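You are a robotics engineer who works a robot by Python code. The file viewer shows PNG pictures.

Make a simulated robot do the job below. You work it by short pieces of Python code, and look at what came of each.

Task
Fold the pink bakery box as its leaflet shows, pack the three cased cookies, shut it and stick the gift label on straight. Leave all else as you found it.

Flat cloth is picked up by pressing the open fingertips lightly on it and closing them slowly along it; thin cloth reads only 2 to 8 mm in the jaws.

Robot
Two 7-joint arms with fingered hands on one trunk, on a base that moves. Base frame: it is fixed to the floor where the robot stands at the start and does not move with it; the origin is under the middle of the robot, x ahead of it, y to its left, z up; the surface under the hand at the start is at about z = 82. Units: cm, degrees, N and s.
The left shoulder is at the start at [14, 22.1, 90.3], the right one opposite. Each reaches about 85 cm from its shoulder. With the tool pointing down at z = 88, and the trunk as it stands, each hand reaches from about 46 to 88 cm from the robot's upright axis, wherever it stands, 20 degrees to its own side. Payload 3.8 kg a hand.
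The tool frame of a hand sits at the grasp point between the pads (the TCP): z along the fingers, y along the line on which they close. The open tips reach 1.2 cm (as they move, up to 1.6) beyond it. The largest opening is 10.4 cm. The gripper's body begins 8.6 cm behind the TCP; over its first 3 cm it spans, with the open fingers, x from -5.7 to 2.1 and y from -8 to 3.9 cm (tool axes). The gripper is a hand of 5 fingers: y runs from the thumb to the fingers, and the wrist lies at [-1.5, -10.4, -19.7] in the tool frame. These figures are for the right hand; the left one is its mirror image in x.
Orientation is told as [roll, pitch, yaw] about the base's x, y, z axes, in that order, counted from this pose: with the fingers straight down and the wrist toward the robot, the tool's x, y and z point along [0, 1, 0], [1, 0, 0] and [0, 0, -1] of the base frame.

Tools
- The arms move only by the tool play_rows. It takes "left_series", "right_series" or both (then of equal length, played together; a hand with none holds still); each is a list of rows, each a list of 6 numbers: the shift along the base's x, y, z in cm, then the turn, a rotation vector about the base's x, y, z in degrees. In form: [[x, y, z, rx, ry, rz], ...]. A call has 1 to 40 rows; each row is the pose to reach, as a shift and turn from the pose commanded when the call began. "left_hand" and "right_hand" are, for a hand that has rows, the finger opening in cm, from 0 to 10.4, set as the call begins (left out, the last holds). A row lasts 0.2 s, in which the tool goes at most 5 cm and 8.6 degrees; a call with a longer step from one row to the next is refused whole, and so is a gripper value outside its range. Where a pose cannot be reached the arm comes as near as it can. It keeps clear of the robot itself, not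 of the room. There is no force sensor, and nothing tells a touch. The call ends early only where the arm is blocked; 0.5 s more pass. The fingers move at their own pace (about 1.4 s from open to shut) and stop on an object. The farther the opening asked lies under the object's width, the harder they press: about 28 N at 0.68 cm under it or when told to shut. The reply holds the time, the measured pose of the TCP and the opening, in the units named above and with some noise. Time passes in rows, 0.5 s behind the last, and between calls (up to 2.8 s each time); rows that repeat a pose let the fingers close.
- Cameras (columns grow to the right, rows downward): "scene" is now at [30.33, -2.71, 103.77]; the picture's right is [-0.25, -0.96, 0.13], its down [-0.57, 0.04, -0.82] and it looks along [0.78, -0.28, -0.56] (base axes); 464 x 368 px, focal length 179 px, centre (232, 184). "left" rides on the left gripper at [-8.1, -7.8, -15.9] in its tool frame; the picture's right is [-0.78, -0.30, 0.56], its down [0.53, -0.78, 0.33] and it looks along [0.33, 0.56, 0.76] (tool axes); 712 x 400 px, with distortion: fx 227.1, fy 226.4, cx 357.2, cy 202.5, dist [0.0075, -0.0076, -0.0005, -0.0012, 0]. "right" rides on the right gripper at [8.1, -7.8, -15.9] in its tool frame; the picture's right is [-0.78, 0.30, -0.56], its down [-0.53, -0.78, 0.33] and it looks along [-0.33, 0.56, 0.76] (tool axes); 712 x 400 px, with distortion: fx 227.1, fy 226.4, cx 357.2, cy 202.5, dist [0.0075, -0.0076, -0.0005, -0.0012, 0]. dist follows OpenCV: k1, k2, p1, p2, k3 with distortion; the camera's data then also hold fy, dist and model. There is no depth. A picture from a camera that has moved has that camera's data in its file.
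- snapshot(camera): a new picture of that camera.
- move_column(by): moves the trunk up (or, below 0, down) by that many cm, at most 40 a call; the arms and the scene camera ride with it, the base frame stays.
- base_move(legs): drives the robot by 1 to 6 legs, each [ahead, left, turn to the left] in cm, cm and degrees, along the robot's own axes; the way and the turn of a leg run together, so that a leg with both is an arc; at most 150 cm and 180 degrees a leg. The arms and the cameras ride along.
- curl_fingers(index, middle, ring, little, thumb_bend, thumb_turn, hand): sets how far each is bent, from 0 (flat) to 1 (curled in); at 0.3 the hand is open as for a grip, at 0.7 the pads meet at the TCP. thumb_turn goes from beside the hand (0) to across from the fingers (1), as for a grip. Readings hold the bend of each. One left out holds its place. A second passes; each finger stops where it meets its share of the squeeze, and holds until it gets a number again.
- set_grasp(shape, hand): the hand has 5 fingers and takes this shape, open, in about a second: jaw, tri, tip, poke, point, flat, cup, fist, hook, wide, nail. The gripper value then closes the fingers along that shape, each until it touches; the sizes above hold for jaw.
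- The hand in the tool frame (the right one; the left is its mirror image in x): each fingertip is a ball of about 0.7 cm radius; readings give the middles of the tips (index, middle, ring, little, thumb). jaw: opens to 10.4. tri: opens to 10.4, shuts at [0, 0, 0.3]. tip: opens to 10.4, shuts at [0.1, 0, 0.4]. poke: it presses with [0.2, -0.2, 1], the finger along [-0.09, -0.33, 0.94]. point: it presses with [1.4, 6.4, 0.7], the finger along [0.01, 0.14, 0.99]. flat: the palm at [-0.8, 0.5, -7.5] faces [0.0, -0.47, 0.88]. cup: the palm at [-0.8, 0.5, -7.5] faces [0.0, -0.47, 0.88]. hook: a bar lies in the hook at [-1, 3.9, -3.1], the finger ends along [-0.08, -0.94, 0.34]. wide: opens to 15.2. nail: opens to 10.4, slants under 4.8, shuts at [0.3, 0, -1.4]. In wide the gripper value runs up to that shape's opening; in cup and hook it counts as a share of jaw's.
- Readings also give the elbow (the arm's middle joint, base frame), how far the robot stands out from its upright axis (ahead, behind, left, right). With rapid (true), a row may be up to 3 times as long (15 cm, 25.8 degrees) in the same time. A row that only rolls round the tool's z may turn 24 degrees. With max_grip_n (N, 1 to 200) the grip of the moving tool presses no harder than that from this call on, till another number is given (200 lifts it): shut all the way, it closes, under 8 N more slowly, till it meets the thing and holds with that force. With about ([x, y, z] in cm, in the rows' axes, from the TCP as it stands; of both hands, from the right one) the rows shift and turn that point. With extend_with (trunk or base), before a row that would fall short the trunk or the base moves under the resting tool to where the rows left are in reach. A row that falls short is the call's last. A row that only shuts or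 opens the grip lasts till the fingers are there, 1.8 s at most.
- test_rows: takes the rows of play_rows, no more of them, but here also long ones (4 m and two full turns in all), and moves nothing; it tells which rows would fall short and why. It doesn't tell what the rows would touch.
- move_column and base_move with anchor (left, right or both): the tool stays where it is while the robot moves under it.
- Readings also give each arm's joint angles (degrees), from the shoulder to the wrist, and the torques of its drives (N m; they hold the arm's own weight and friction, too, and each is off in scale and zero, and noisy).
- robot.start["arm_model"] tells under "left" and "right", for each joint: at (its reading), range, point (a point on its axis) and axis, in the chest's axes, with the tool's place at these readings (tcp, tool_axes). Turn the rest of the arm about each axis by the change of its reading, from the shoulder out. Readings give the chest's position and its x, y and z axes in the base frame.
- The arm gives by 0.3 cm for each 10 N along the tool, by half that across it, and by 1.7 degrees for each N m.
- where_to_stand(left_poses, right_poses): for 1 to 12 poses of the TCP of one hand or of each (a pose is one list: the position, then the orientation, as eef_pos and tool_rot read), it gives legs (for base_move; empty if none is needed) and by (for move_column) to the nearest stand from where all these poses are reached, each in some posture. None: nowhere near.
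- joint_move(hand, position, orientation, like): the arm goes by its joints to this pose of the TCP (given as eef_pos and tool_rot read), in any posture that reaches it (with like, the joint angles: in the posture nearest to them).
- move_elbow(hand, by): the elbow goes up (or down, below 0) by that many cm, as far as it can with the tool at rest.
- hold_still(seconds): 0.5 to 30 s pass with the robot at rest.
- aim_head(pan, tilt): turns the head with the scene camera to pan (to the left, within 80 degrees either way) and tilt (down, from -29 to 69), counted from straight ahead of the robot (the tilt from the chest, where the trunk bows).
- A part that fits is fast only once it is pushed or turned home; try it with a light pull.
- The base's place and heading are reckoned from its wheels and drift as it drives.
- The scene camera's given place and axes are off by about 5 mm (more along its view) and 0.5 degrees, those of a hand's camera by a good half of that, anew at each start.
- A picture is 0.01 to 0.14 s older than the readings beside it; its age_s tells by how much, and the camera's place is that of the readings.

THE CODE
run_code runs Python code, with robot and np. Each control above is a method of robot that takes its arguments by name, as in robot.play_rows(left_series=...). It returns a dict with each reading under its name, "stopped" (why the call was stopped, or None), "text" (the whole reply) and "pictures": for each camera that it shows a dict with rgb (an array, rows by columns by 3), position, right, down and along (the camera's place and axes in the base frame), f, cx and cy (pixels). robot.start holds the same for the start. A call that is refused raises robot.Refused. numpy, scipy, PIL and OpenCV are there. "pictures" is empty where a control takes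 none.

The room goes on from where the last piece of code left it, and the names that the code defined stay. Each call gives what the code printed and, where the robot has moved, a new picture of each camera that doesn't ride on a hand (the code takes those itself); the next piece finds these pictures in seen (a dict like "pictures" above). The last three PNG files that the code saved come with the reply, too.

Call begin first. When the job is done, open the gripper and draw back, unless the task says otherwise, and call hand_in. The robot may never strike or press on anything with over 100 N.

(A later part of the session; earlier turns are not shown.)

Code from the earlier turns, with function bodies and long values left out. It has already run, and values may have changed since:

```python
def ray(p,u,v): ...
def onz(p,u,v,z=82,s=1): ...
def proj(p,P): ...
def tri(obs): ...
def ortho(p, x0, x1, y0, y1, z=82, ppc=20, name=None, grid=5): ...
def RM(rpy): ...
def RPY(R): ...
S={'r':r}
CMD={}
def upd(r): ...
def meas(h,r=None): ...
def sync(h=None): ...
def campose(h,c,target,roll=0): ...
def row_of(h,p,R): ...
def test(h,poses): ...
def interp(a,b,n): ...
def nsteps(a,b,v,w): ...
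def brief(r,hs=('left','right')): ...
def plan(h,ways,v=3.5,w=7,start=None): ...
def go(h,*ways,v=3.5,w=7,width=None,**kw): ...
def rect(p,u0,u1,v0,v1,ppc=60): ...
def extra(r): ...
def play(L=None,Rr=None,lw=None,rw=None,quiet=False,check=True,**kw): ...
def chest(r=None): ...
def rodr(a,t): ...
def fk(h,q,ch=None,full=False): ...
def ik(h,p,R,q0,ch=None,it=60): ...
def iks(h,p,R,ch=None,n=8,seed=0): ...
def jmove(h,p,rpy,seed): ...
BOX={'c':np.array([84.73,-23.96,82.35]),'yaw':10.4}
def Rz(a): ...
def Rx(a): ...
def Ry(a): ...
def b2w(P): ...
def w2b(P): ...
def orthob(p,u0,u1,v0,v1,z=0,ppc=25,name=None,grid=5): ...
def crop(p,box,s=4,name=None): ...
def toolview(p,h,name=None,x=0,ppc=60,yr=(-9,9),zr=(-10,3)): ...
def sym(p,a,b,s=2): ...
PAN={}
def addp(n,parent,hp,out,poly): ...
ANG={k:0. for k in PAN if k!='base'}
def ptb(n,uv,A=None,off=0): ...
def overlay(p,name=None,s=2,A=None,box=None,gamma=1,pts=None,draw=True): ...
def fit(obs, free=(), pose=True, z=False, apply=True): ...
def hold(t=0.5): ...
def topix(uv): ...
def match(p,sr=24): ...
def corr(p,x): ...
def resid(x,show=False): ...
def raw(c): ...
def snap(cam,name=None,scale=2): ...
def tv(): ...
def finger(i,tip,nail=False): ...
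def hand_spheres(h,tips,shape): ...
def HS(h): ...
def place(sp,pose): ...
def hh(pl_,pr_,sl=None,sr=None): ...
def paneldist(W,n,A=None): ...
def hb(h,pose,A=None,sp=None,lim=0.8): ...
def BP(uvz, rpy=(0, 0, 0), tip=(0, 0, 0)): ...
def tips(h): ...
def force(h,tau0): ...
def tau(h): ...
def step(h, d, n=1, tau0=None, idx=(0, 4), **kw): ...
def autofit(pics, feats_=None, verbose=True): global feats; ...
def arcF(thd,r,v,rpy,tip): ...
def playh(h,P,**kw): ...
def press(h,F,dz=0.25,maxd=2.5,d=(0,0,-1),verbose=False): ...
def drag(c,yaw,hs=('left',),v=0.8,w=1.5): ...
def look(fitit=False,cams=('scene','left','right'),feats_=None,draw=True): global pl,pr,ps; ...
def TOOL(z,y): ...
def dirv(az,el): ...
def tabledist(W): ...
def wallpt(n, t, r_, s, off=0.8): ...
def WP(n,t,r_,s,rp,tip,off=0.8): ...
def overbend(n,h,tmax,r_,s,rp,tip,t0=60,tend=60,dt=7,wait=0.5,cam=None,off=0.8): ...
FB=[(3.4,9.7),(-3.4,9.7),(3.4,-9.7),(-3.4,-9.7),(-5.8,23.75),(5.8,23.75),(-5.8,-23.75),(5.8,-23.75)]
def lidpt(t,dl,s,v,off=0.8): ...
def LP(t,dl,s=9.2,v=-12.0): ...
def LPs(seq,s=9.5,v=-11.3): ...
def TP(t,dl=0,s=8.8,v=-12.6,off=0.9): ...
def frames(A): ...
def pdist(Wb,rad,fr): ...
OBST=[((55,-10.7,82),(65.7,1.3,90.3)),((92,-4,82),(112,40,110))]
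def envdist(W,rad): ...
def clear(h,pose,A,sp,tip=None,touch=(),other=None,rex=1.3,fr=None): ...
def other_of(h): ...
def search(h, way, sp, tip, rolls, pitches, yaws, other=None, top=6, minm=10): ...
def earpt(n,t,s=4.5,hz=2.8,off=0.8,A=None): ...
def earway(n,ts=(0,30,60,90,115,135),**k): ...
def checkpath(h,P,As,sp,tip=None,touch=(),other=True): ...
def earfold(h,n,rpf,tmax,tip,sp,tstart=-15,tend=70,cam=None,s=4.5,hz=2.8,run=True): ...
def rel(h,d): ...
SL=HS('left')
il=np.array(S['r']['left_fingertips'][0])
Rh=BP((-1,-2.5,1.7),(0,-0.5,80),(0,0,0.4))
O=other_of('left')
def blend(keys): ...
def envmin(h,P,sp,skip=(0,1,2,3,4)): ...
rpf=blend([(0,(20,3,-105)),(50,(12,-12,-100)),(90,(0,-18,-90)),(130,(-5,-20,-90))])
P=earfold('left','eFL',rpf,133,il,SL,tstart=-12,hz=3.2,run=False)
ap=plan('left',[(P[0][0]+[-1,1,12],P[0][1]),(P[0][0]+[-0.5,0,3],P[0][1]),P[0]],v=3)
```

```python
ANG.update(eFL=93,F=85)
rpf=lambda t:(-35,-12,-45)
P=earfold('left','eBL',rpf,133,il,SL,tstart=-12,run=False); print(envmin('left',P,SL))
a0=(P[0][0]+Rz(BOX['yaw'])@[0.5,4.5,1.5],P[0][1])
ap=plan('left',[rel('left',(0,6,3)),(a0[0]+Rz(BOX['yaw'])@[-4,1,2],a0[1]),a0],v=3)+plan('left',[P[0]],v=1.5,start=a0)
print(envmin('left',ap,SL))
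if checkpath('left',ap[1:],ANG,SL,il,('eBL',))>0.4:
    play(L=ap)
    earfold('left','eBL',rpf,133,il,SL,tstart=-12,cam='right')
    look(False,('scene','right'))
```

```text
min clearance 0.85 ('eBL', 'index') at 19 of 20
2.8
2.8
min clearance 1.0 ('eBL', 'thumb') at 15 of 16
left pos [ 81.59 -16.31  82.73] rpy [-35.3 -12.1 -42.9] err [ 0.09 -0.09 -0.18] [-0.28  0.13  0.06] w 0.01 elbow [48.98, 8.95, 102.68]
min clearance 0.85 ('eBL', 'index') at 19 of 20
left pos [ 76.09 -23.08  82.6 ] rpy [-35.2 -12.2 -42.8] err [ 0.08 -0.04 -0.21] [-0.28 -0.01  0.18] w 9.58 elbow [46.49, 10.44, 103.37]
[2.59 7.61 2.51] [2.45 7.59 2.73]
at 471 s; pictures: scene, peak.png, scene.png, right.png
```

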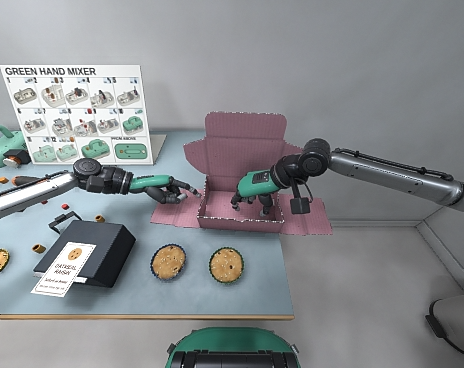

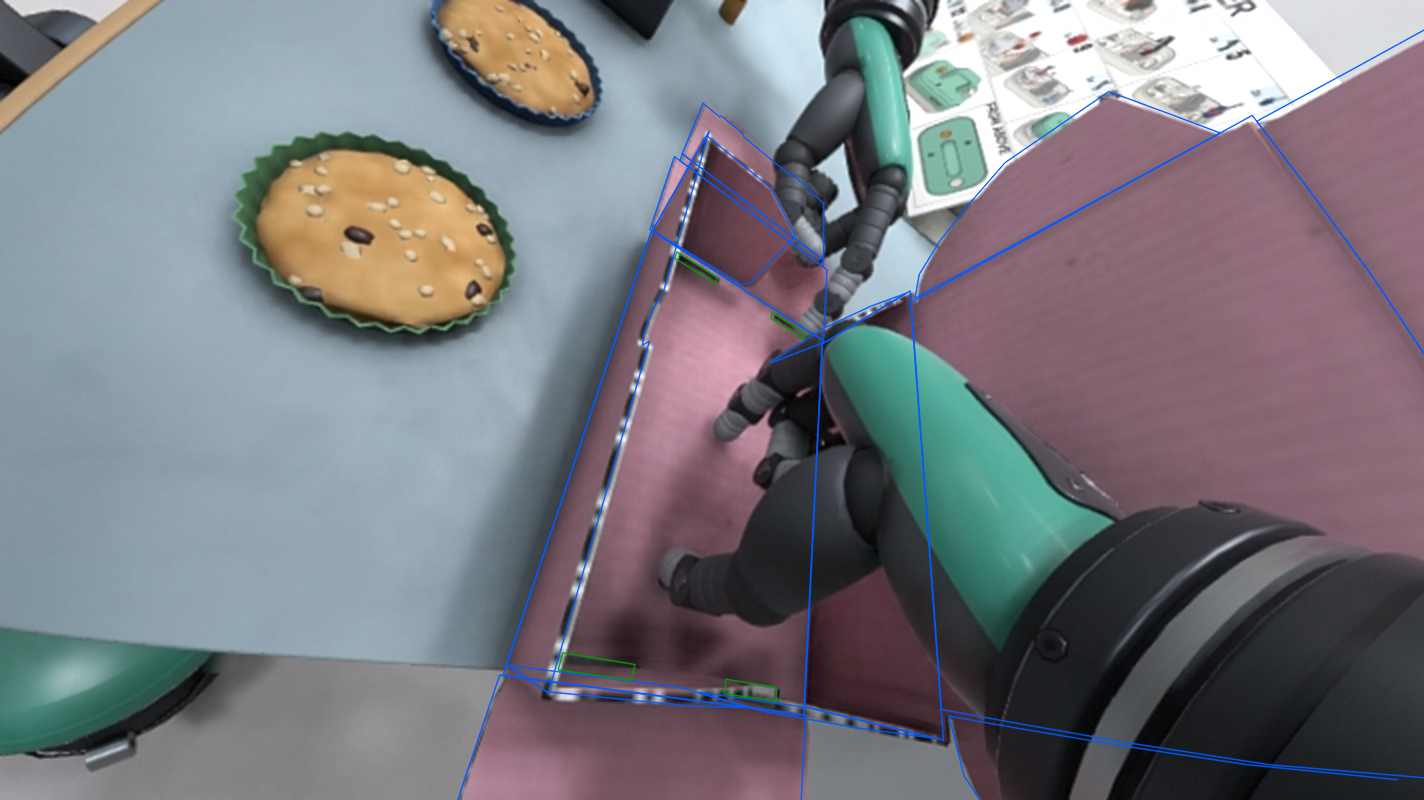

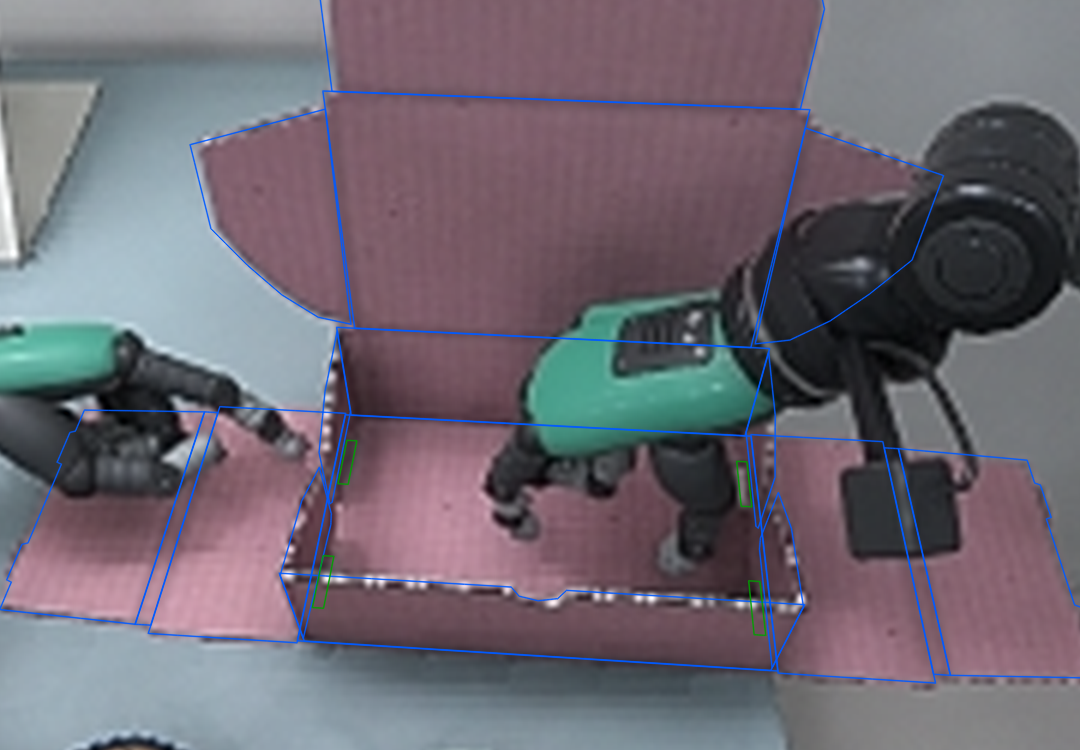

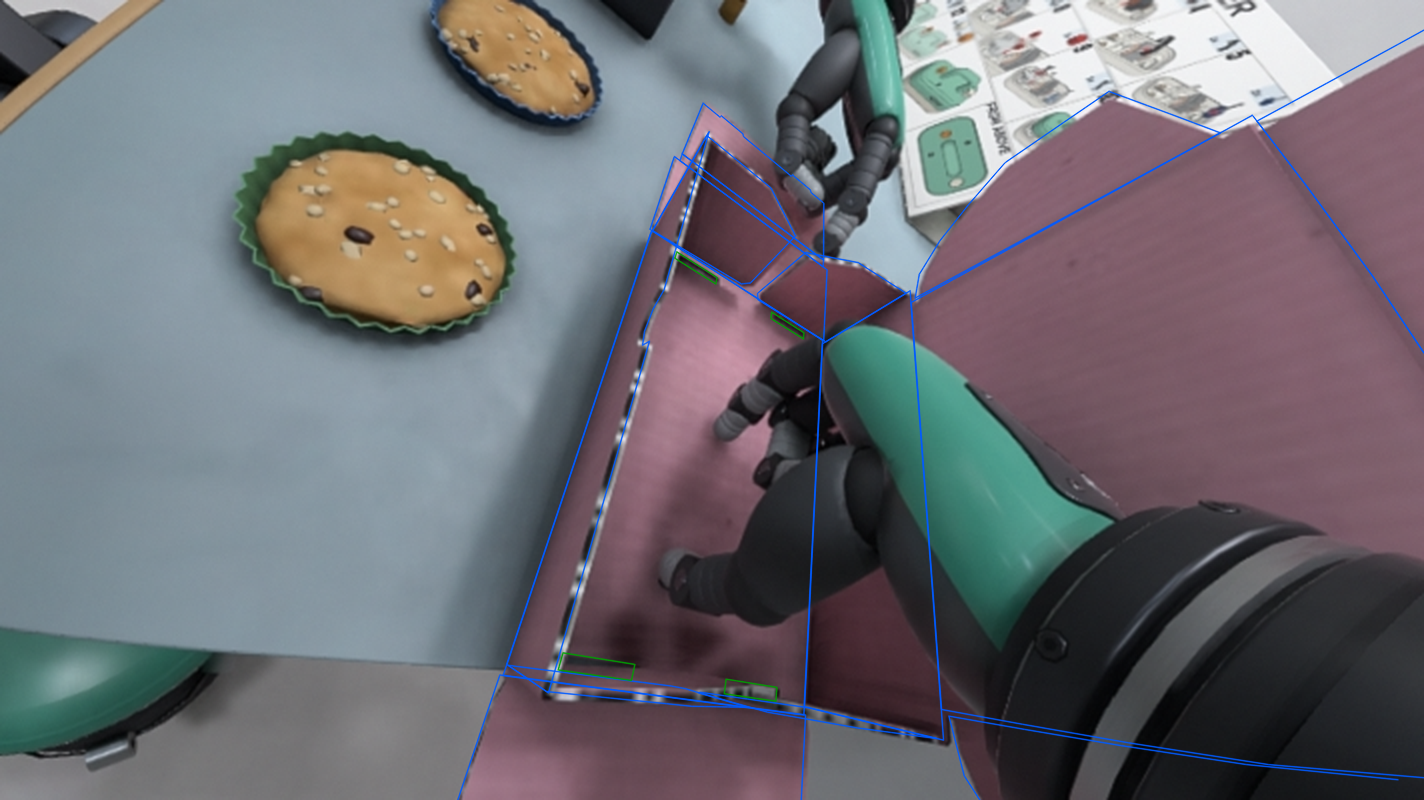

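```python
ANG.update(eBL=91,eBR=90,eFR=91)
go('left',rel('left',(0,6,4)),rel('left',(-2,8,10)),quiet=True)
go('right',rel('right',(0,0,4)),rel('right',(-1,-1,12)),v=2,quiet=True)
upd(robot.set_grasp(shape='jaw',hand='left')); upd(robot.curl_fingers(thumb_bend=0.68,index=0.25,middle=0.25,ring=0.25,little=0.25,hand='left')); hold(1)
play(Rr=[CMD['right']]*5,rw=0.4,quiet=True); hold()
print(S['r']['left_fingertips'],S['r']['right_fingertips'])
SL=HS('left'); tl=np.array(S['r']['left_fingertips'][4]); SR=HS('right')
look(True,('scene',),FB)
def sidept(side,t,r_,u,off=0.8,dl=0):
    # outside of the side flap, r_ from the floor hinge along the unfolded flap
    s=1 if side=='L' else -1; A=dict(ANG,**{'s'+side:t,'t'+side:dl/2,'i'+side:dl/2})
    return ptb('i'+side if r_>7.25 else 's'+side,(u,s*(10.3+r_)),A,off=-off-0.1)[0],A
Rh0=BP((-1,-2.5,1.0),(0,-0.5,80),(0,0,0.4)); O=place(hand_spheres('right',[[0,3.7,.4],[-.9,-.4,-4.7],[-2.5,-.7,-5.5],[-3.6,-.8,-6.2],[0,-3.8,.35]],'tip'),Rh0)
way=[(np.array([0,22.3,0.95]),dict(ANG,sL=9),('iL',))]+[(*sidept('L',t,11.8,u,dl=dl),('iL',)) for t,dl,u in ((20,5,0),(45,12,0),(70,12,-1),(90,12,-2))]
search('left',way,SL,tl,range(-20,21,10),range(-45,-9,10),range(-110,-49,10),O,top=8)
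```

```text
[[-0.73, 6.41, 0.08], [1.11, 6.67, 0.29], [2.86, 6.7, -0.22], [4.39, 6.02, -2.11], [-0.58, -1.08, 0.36]] [[0.11, 0.96, 0.37], [-0.95, -0.41, -4.75], [-2.48, -0.75, -5.53], [-3.59, -0.72, -6.07], [0.04, -1.05, 0.29]]
shift [-0.01  0.01  0.   -0.21] {} res [0.13 0.37 0.05 0.11 0.02 0.07 0.02 0.14]
{'c': array([ 77.39, -35.65,  82.2 ]), 'yaw': np.float64(1.7701520911160171)}
(0, -45, -100) 0.4 ('env', 'thumb', 0) with other 0.4 margin [12. 27.] [ 41.  32. -18.  95. 120. -88. -66.]
(-10, -45, -90) 0.4 ('wL', 'little', 2) with other 0.4 margin [13. 28.] [ 40.  31. -17.  95. 119. -87. -59.]
(0, -45, -90) 0.3 ('env', 'wrist', 0) with other 0.3 margin [21. 35.] [ 33.  33. -12. 103. 115. -80. -62.]
(20, -35, -110) 0.3 ('iL', 'thumb', 0) with other 0.3 margin [22. 34.] [ 38.  37. -17. 106. 114. -81. -75.]
(10, -35, -100) 0.2 ('iL', 'thumb', 0) with other 0.2 margin [25. 36.] [ 39.  38. -19. 106. 113. -79. -65.]
(10, -35, -110) 0.2 ('iL', 'thumb', 0) with other 0.2 margin [16. 28.] [ 46.  37. -25.  98. 118. -87. -71.]
(0, -35, -90) 0.2 ('iL', 'thumb', 0) with other 0.2 margin [27. 37.] [ 39.  39. -20. 106. 112. -78. -56.]
(0, -35, -100) 0.2 ('iL', 'thumb', 0) with other 0.2 margin [18. 29.] [ 47.  37. -25.  98. 117. -86. -63.]
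at 481 s; pictures: scene, scene.png
```

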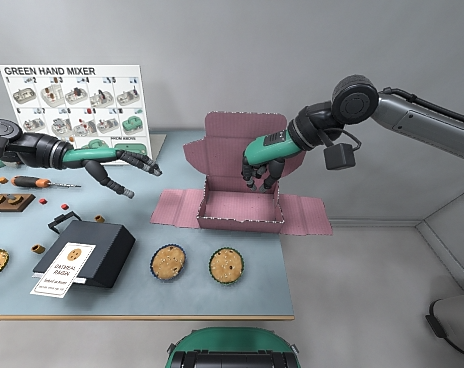

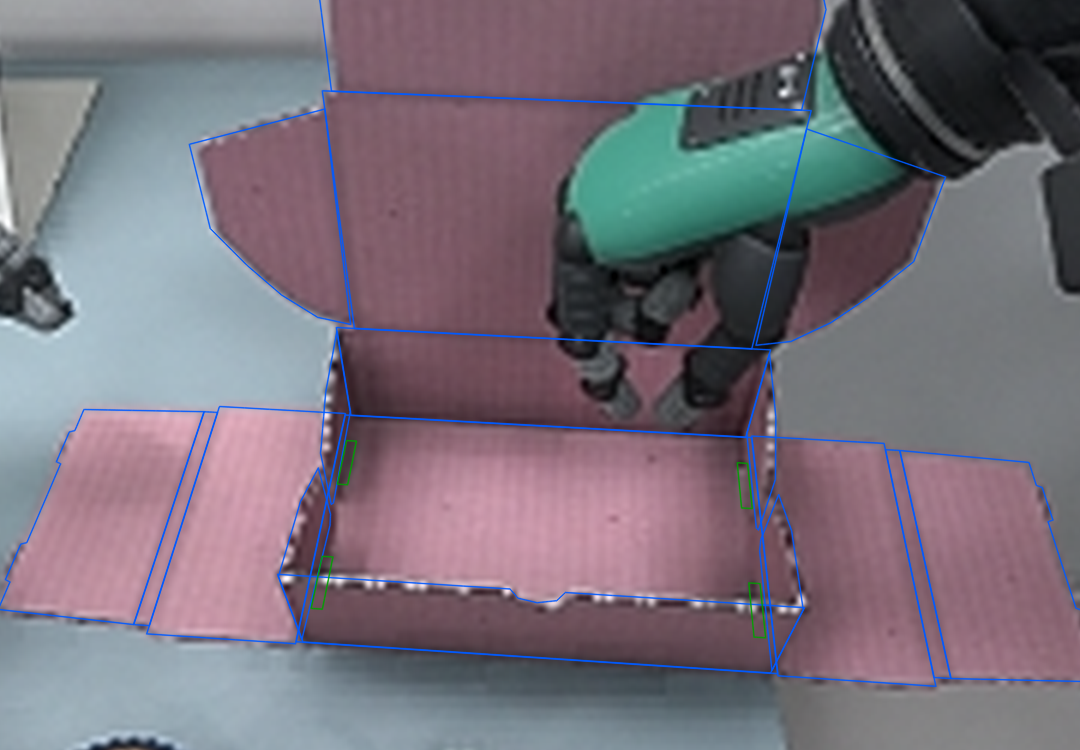

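```python
rpl=(0,-25,-92)
Lpre=BP((0.5,26,1.3),rpl,tl); Lin=BP((0.5,22.3,1.3),rpl,tl)
ap=plan('left',[(Lpre[0]+[0,0,12],Lpre[1]),Lpre],v=3)
print(envmin('left',ap+[Lin],SL)); checkpath('left',ap,ANG,SL,other=False)
Rs=BP((1,-13.6,1.6),(25,0,40),(0,0,0.4))
apr=plan('right',[(Rs[0]+Rz(BOX['yaw'])@[-3,-3,10],Rs[1]),(Rs[0]+Rz(BOX['yaw'])@[0,-1,3],Rs[1]),Rs],v=3); checkpath('right',apr,ANG,SR,other=False)
print(clear('right',(Rs[0]+[0,0,0.6],Rs[1]),dict(ANG,eFR=80,eBR=80),SR))
```

```text
4.3
min clearance 0.75 ('env', 'thumb') at 11 of 12
min clearance 0.03 ('wR', 'index') at 11 of 12
(np.float64(0.013032455898564235), 'wR', 'index')
at 481 s; pictures: none, as the robot has not moved
```

```python
Rs=BP((-1,-13.8,1.6),(0,-20,80),(0,0,0.4))
apr=plan('right',[(Rs[0]+Rz(BOX['yaw'])@[-1,-3,10],Rs[1]),(Rs[0]+Rz(BOX['yaw'])@[0,-1,3],Rs[1]),Rs],v=3); checkpath('right',apr[:-1],ANG,SR,other=False)
print(clear('right',(Rs[0]+[0,0,1.6],Rs[1]),dict(ANG,eFR=80,eBR=80),SR))
play(L=ap,Rr=apr)
r=step('right',(0,0,-0.4),4)
look(False,('scene','left','right'))
```

```text
min clearance 2.07 ('eFR', 'index') at 8 of 9
(np.float64(0.44919341852583644), 'eFR', 'index')
left pos [ 77.69 -10.58  84.09] rpy [ -0.2 -25.2 -90. ] err [ 0.03 -0.11 -0.19] [-0.2   0.18  0.15] w 6.04 elbow [47.07, 9.74, 102.97]
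right pos [ 76.86 -49.61  84.14] rpy [  0.2 -20.   81.9] err [ 0.06 -0.   -0.04] [0.03 0.19 0.2 ] w 0.35 elbow [51.36, -86.44, 106.41]
cmd [ -1.02 -13.93   1.58] err [ 0.05 -0.17  0.  ] tips [ -0.91 -13.08   1.56] [ -1.17 -14.98   0.95] F None
cmd [ -1.02 -13.93   1.18] err [ 0.09 -0.11 -0.01] tips [ -0.87 -13.02   1.15] [ -1.13 -14.91   0.54] F None
cmd [ -1.02 -13.93   0.78] err [ 0.07 -0.05 -0.16] tips [ -0.88 -12.96   0.6 ] [ -1.02 -14.76  -0.  ] F None
cmd [ -1.02 -13.93   0.38] err [ 0.06 -0.01 -0.15] tips [ -0.89 -12.92   0.21] [ -1.11 -14.7   -0.41] F None
at 487 s; pictures: scene, scene.png, left.png, right.png
```

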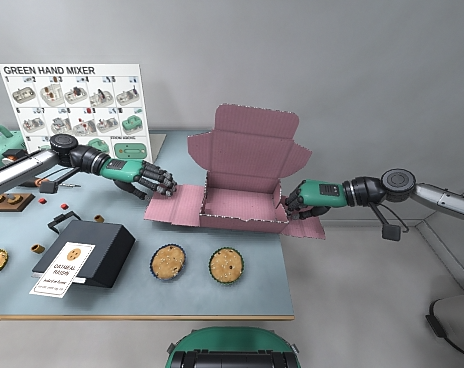

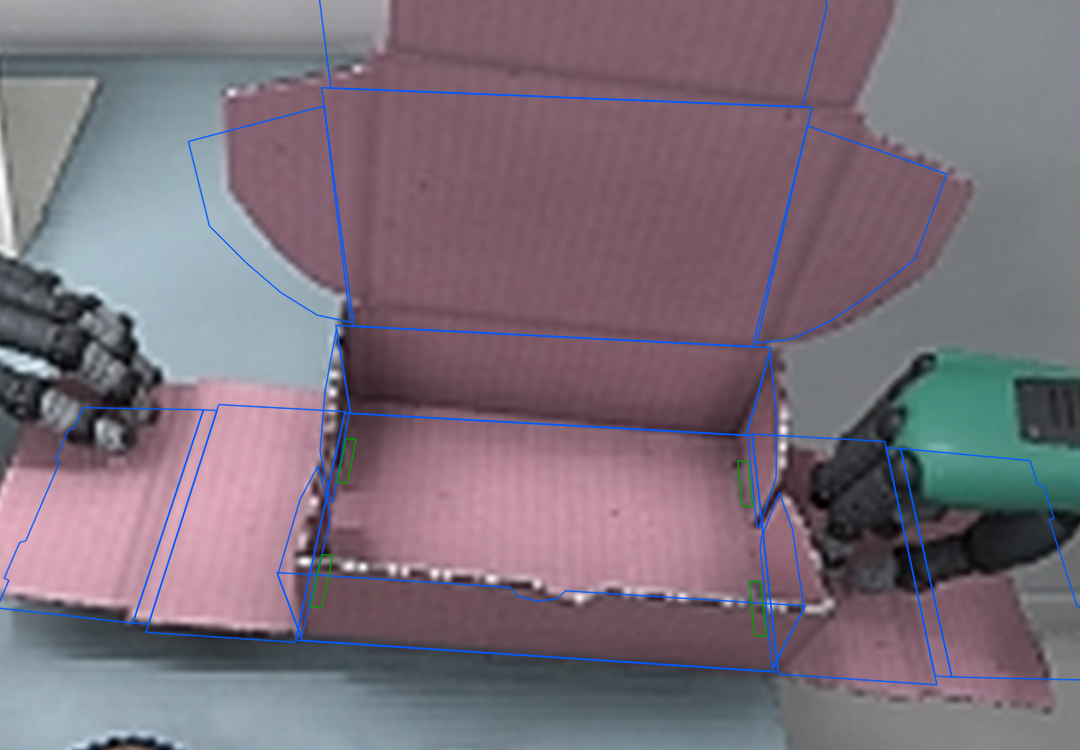

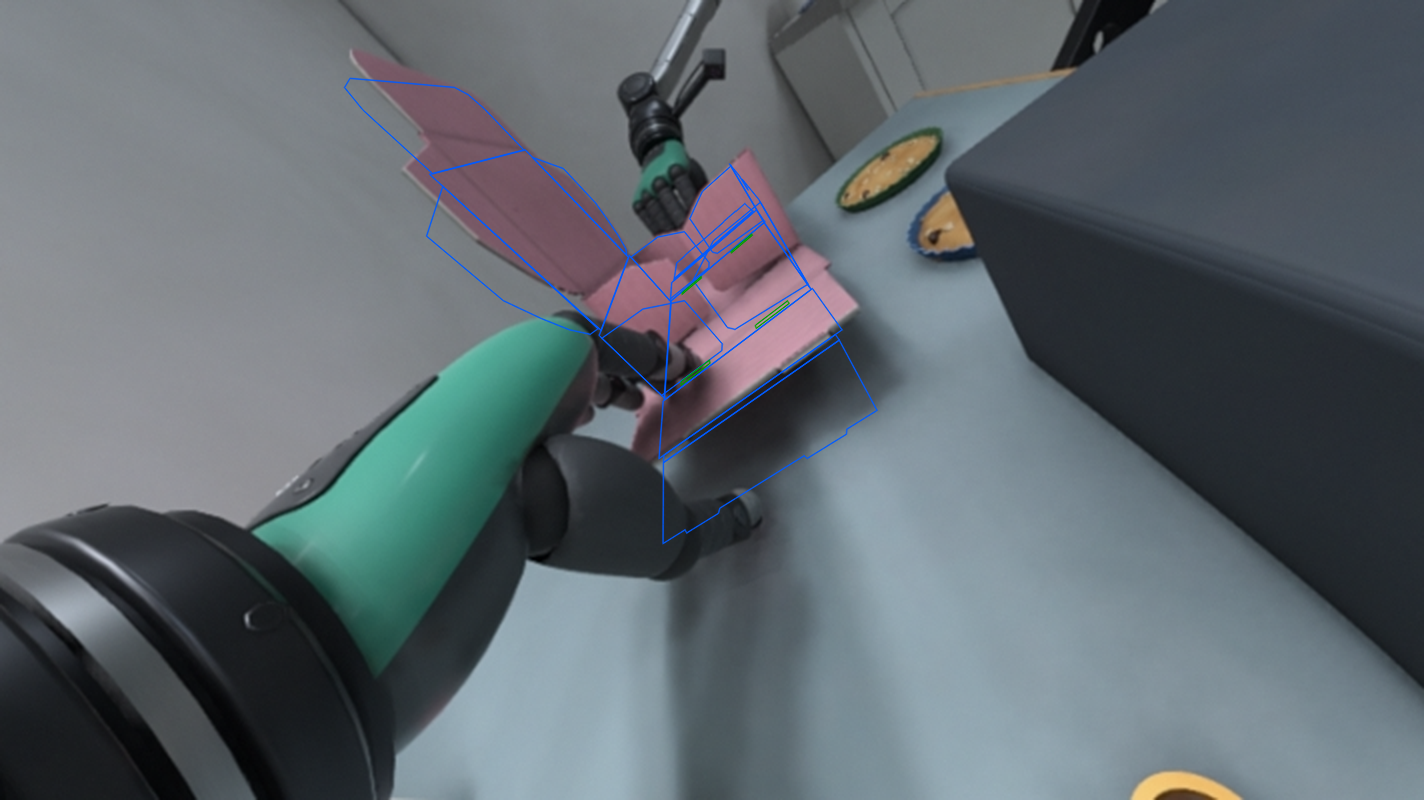

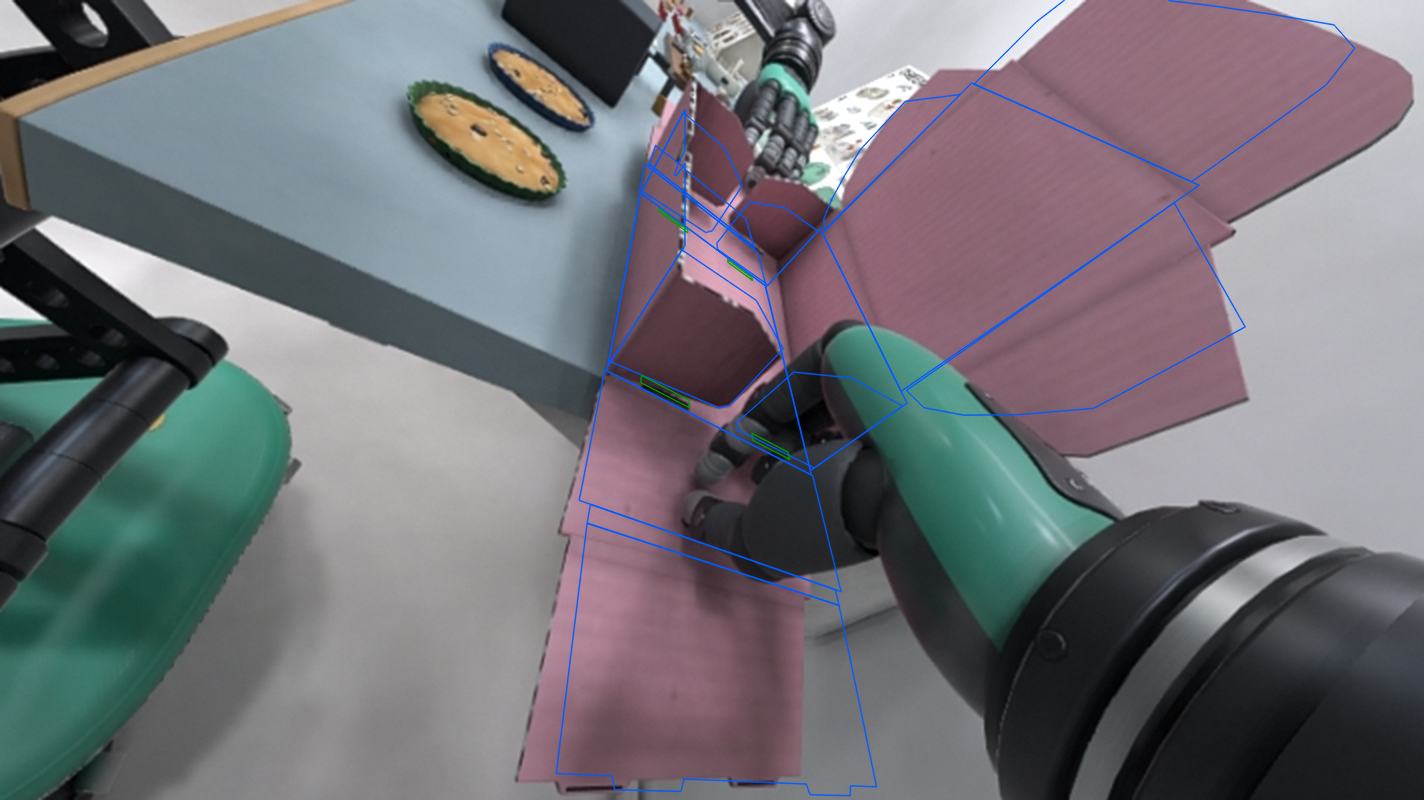

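```python
Lin=BP((0.5,22.0,1.3),rpl,tl)
go('left',Lin,v=1)
r=step('right',(0,0,0.4),4)
go('right',rel('right',(0,-2,4)),rel('right',(-1,-2,12)),quiet=True)
play(Rr=[CMD['right']]*4,rw=6,quiet=True); hold(); SR=HS('right')
ANG.update(sL=10)
look(False,('scene','left','right'))
```

```text
left pos [ 77.73 -14.65  84.07] rpy [ -0.3 -24.9 -89.9] err [-0.06 -0.18 -0.21] [0.1  0.27 0.2 ] w 6.04 elbow [47.54, 10.11, 102.87]
cmd [ -1.02 -13.93   0.78] err [ 0.   -0.08 -0.16] tips [ -0.95 -12.98   0.6 ] [ -1.15 -14.89   0.04] F None
cmd [ -1.02 -13.93   1.18] err [ 0.1   0.01 -0.19] tips [ -0.85 -12.9    0.97] [ -1.   -14.77   0.42] F None
cmd [ -1.02 -13.93   1.58] err [ 0.02 -0.13 -0.2 ] tips [ -0.94 -13.03   1.36] [ -1.08 -14.91   0.81] F None
cmd [ -1.02 -13.93   1.98] err [ 0.03  0.12 -0.14] tips [ -0.93 -12.78   1.82] [ -1.07 -14.66   1.27] F None
at 494 s; pictures: scene, scene.png, left.png, right.png
```

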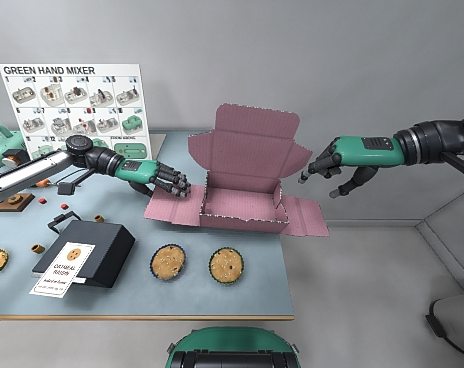

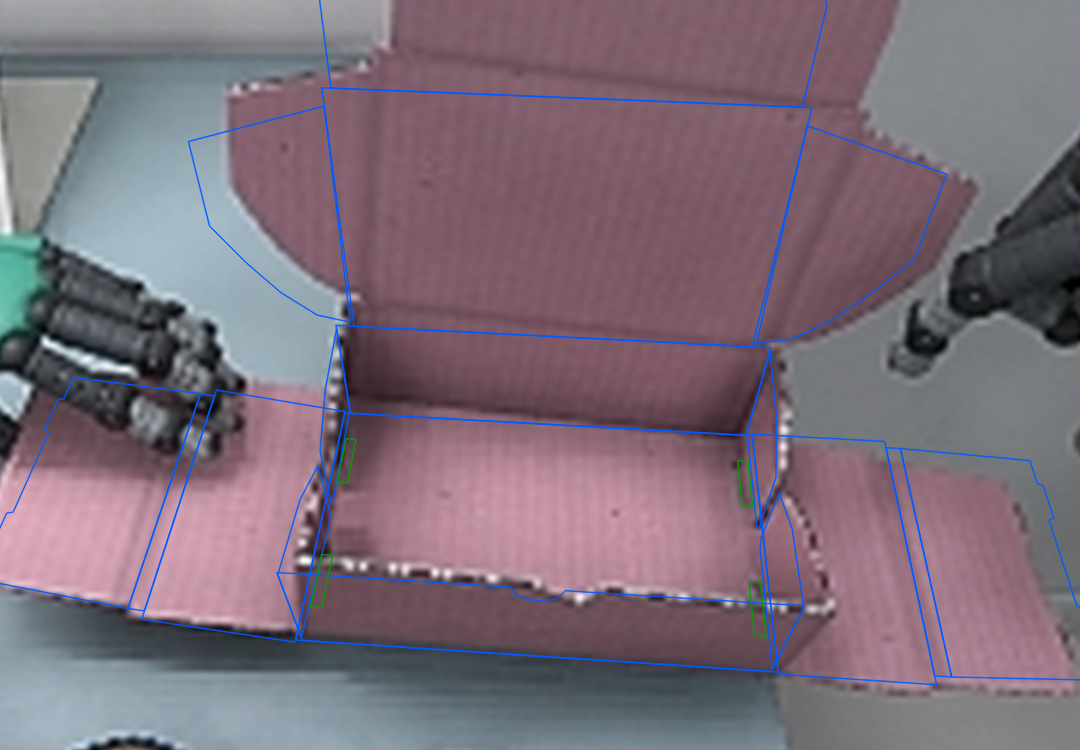

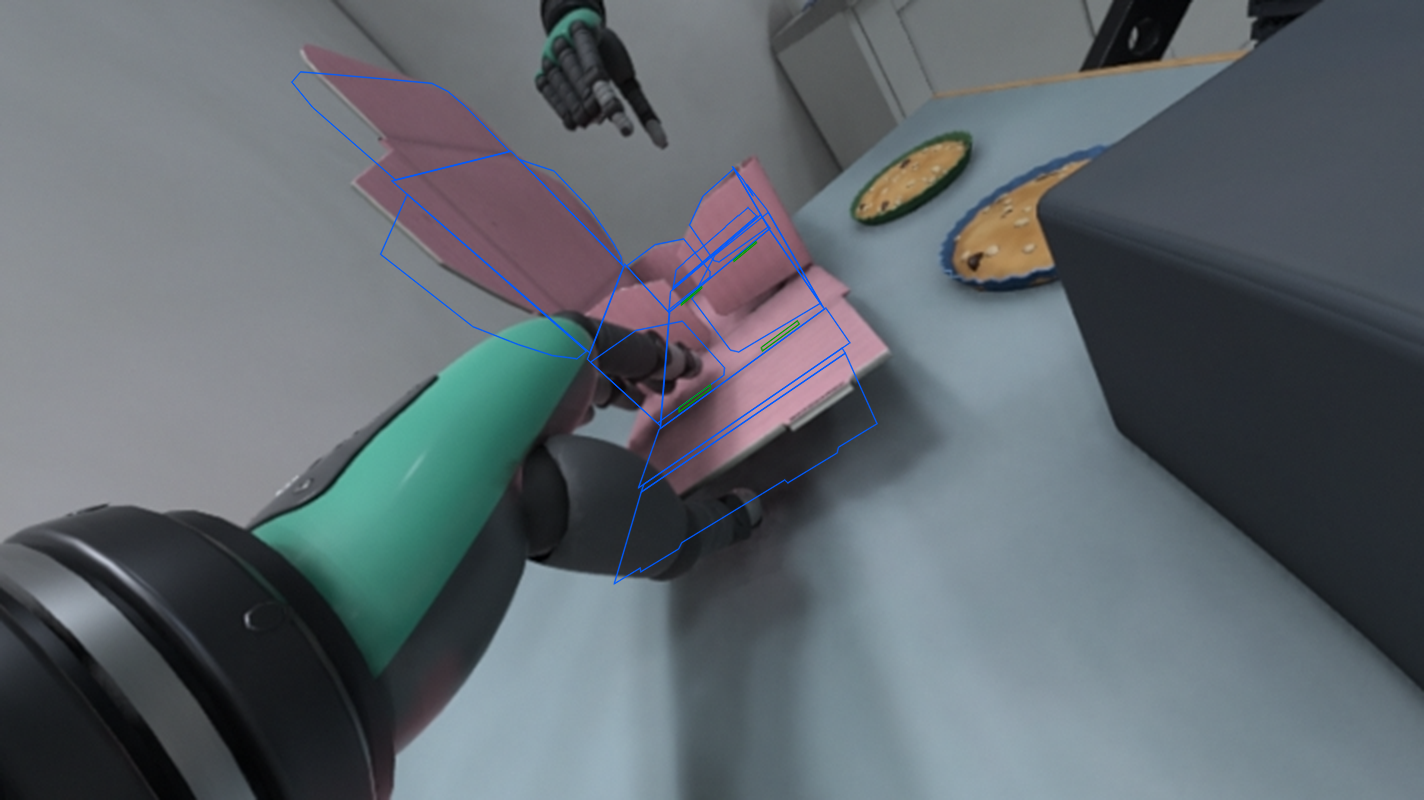

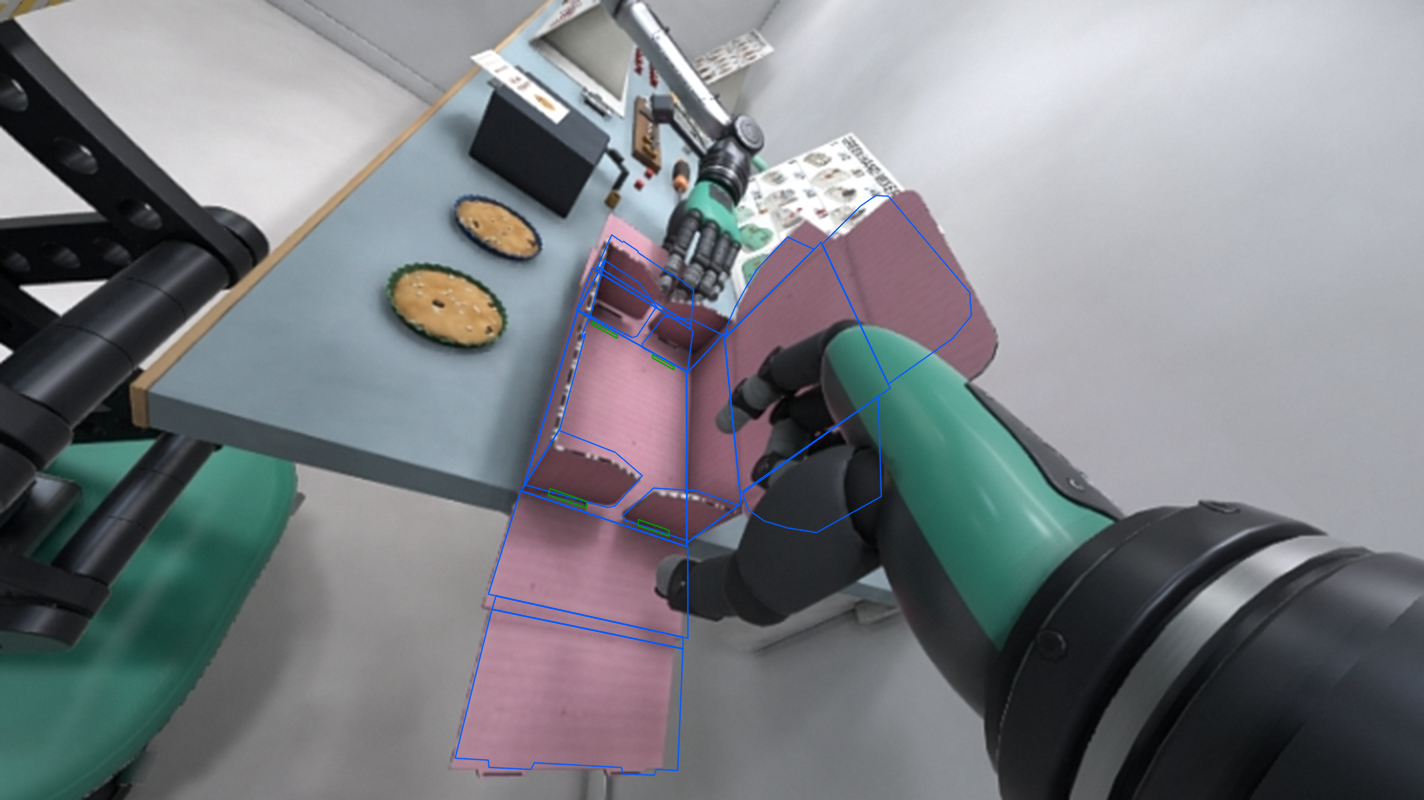

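```python
import inspect
for n in PAN: print(n,PAN[n][:3])
look(draw=False)
print(tips('left'),tips('right'))
print(S['r']['left_joint angles'],S['r']['right_joint angles'])
```

```text
base (None, array([0., 0., 0.]), array([1., 0., 0.]))
F ('base', array([-6.4,  0. ,  0. ]), array([-1.,  0.,  0.]))
B ('base', array([6.4, 0. , 0. ]), array([1., 0., 0.]))
lid ('B', array([12.9,  0. ,  0. ]), array([1., 0., 0.]))
tuck ('lid', array([25.5,  0. ,  0. ]), array([1., 0., 0.]))
eFL ('F', array([ 0., 10.,  0.]), array([0., 1., 0.]))
eBL ('B', array([ 0., 10.,  0.]), array([0., 1., 0.]))
sL ('base', array([ 0. , 10.3,  0. ]), array([0., 1., 0.]))
tL ('sL', array([ 0.  , 16.85,  0.  ]), array([0., 1., 0.]))
iL ('tL', array([ 0.  , 17.55,  0.  ]), array([0., 1., 0.]))
wL ('lid', array([0.  , 9.15, 0.  ]), array([0., 1., 0.]))
eFR ('F', array([  0., -10.,   0.]), array([ 0., -1.,  0.]))
eBR ('B', array([  0., -10.,   0.]), array([ 0., -1.,  0.]))
sR ('base', array([  0. , -10.3,   0. ]), array([ 0., -1.,  0.]))
tR ('sR', array([  0.  , -16.85,   0.  ]), array([ 0., -1.,  0.]))
iR ('tR', array([  0.  , -17.55,   0.  ]), array([ 0., -1.,  0.]))
wR ('lid', array([ 0.  , -9.15,  0.  ]), array([ 0., -1.,  0.]))
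[[ 0.07 15.2   4.52]
 [ 1.9  14.81  4.43]
 [ 3.65 14.94  4.9 ]
 [ 5.23 16.31  6.32]
 [ 0.42 21.85  1.09]] [[ -1.48 -12.43  14.62]
 [ -1.53 -18.13  18.06]
 [ -0.12 -18.97  18.67]
 [  0.95 -19.31  19.19]
 [ -2.8  -19.47  12.06]]
[65.9, 61.6, -66.2, 86.6, 137.8, -71.6, -89.3] [72.7, 85.4, -61.8, 122.0, 132.3, -51.2, -55.4]
at 494 s; pictures: scene.png, left.png, right.png
```

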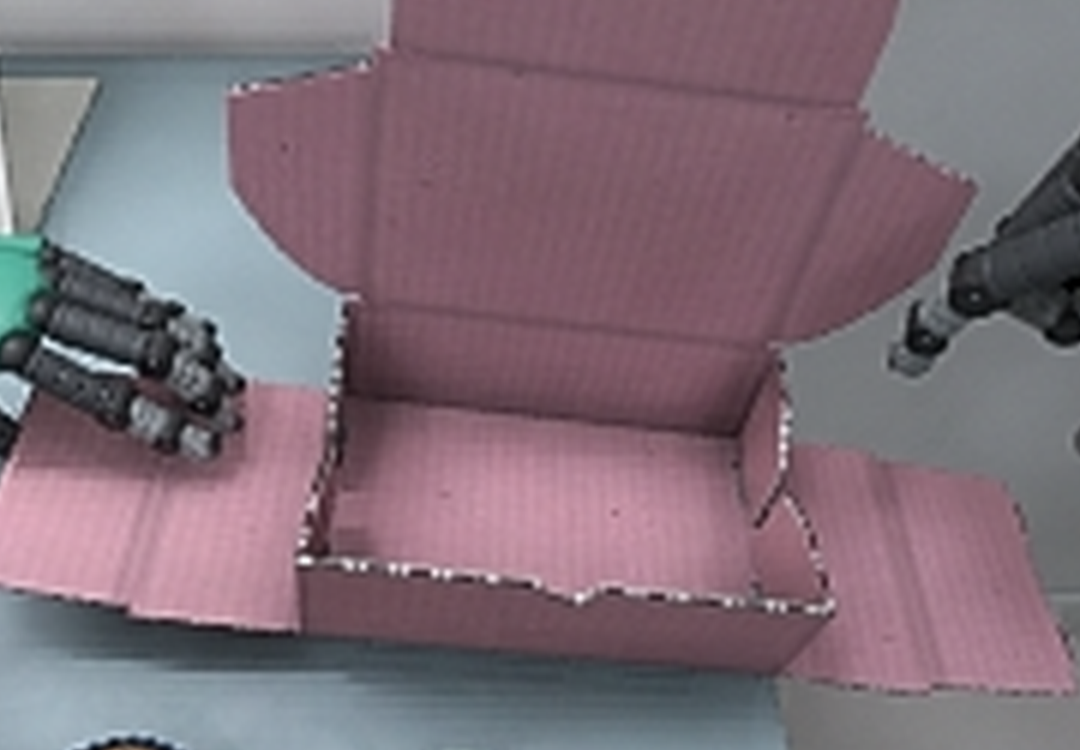

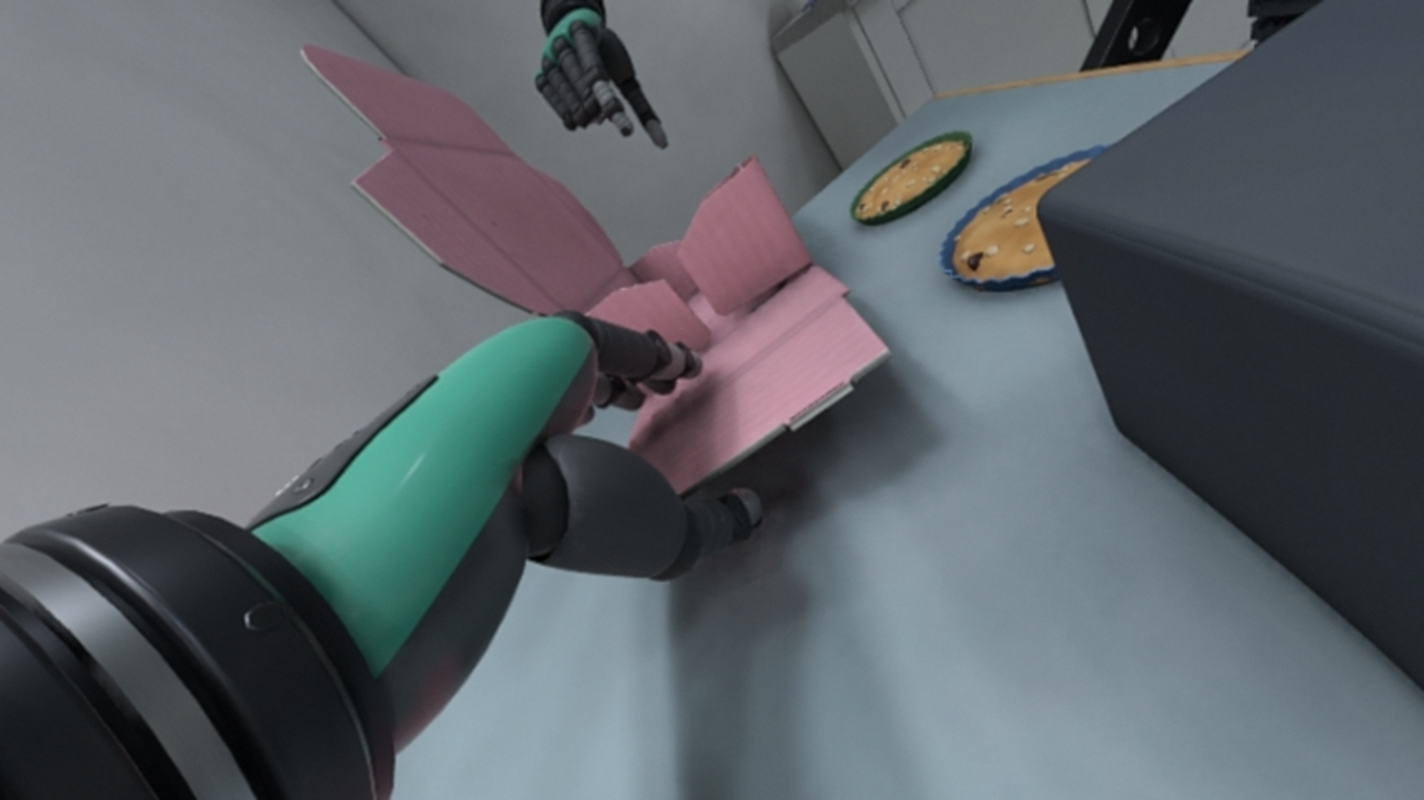

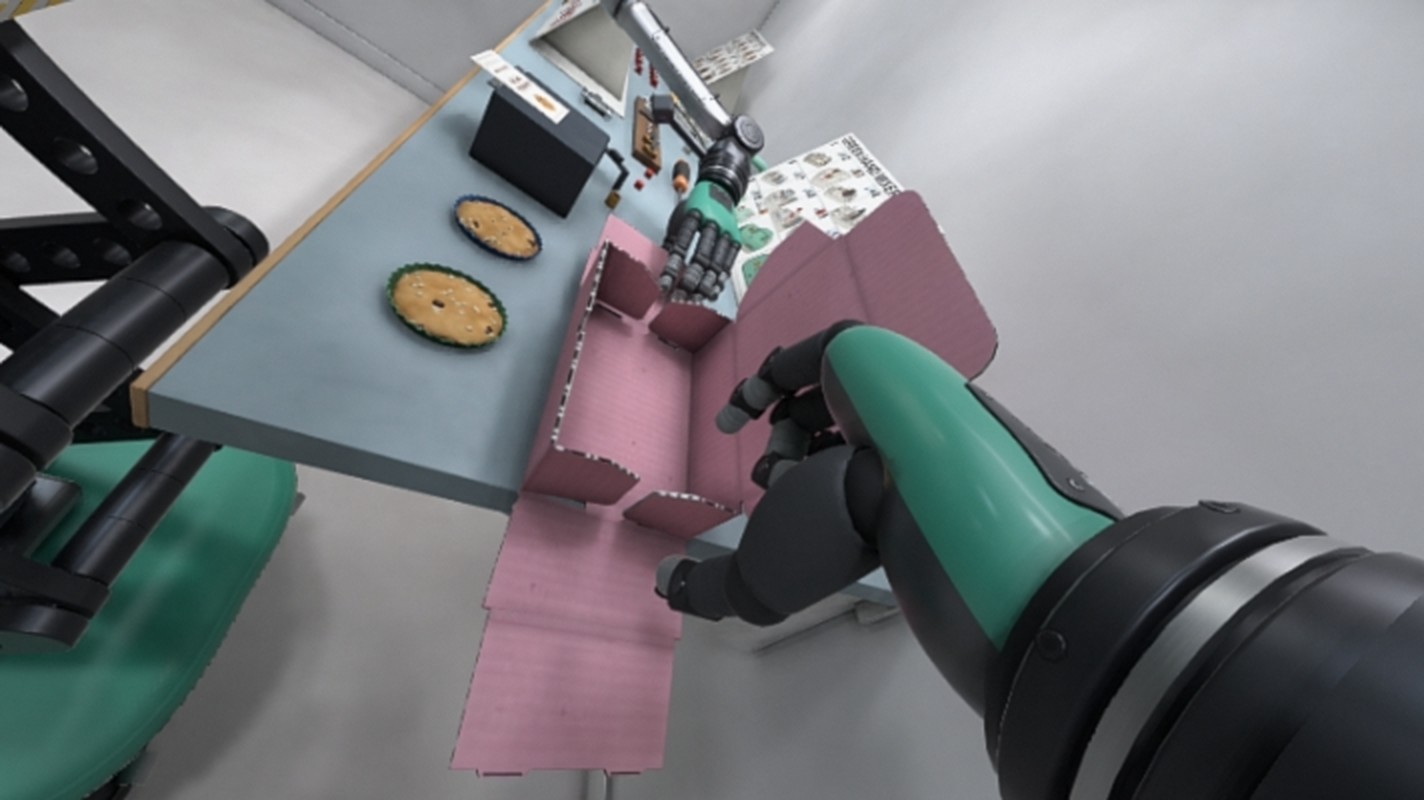

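```python
Rh=BP((-1,-2.5,1.7),(0,-0.5,80),(0,0,0.4))
Rup=BP((-1,-3.0,12),(0,-0.5,80),(0,0,0.4)); Rmid=BP((-1,-2.5,3.2),(0,-0.5,80),(0,0,0.4))
sp=HS('right')
P=plan('right',[Rup,Rmid])
checkpath('right',P,ANG,sp)
print(test('right',P))
print(hb('right',Rmid,lim=2.5))
print(S['r']['right_fingertips'])
q=S['r']['right_joint angles']
for p in P[::3]+[P[-1]]:
    q,e,m=ik('right',*p,q); print(q.round(),round(e,2),round(m))
```

```text
min clearance 1.52 ('lid', 'palm') at 6 of 7
every row is in reach
right fingertips at the last pose, as now bent (base frame): [[77.1, -34.5, 85.3], [77.4, -38.7, 90.3], [78.9, -39.2, 91.2], [80.0, -39.5, 91.7], [76.0, -42.0, 85.3]]
{'base': (2.5, 'thumb', 'in'), 'lid': (1.5, 'palm', 'in'), 'eFR': (2.5, 'thumb', 'in')}
[[-0.03, 3.69, 0.41], [-0.95, -0.41, -4.75], [-2.48, -0.75, -5.53], [-3.59, -0.72, -6.07], [0.05, -3.91, 0.37]]
[ 48.  69. -30. 123. 109. -62. -36.] 0.0 21
[ 77.  48. -59. 117.  90. -72. -12.] 0.0 27
[ 65.  47. -61. 116.  80. -66. -16.] 0.0 28
[ 65.  47. -60. 116.  80. -66. -16.] 0.0 28
at 494 s; pictures: scene
```

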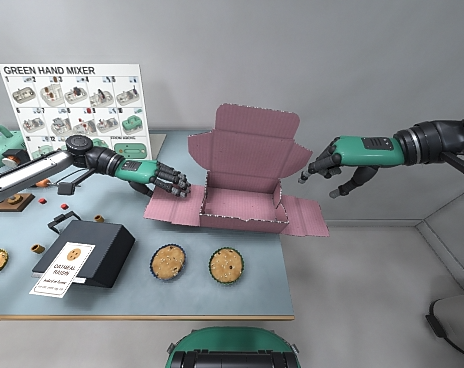

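```python
go('right',Rup,Rmid,v=2.5,w=6)
print(tips('right'))
go('right',Rh,v=0.5)
print(tips('right')[[0,4]])
press('right',14,verbose=True)
ANG['sL']=14
look()
```

```text
right pos [ 76.54 -38.28  85.63] rpy [ 0.2 -0.7 81.7] err [ 0.07 -0.1  -0.17] [ 0.23  0.17 -0.07] w 6.14 elbow [61.93, -78.53, 104.36]
[[-0.26  1.03  3.07]
 [-0.06 -3.23  8.17]
 [ 1.39 -3.85  8.94]
 [ 2.49 -4.02  9.48]
 [-1.66 -6.44  3.01]]
right pos [ 76.5  -38.09  84.26] rpy [ 0.2 -0.7 81.7] err [ 0.03  0.09 -0.04] [ 0.23  0.17 -0.07] w 6.17 elbow [62.45, -78.55, 104.58]
[[-0.29  1.22  1.7 ]
 [-1.7  -6.25  1.64]]
0.45 0.0 [-0.13  1.05  1.12 -1.6  -6.32  1.12]
0.7 0.6 [-0.35  1.16  0.91 -1.75 -6.29  0.85]
0.95 3.9 [-0.41  0.89  0.85 -1.65 -5.83  0.93]
1.2 8.8 [-0.26  1.22  0.86 -1.53 -5.98  0.92]
1.45 13.9 [-0.25  1.28  0.88 -1.55 -5.98  0.92]
1.7 16.1 [-0.23  1.31  0.87 -1.51 -6.04  0.94]
right pressed 1.7 F [-1.22  0.66 16.14] tips [-0.23  1.31  0.87 -0.04 -2.89  5.99 -1.51 -6.04  0.94]
at 503 s; pictures: scene, scene.png, left.png, right.png
```

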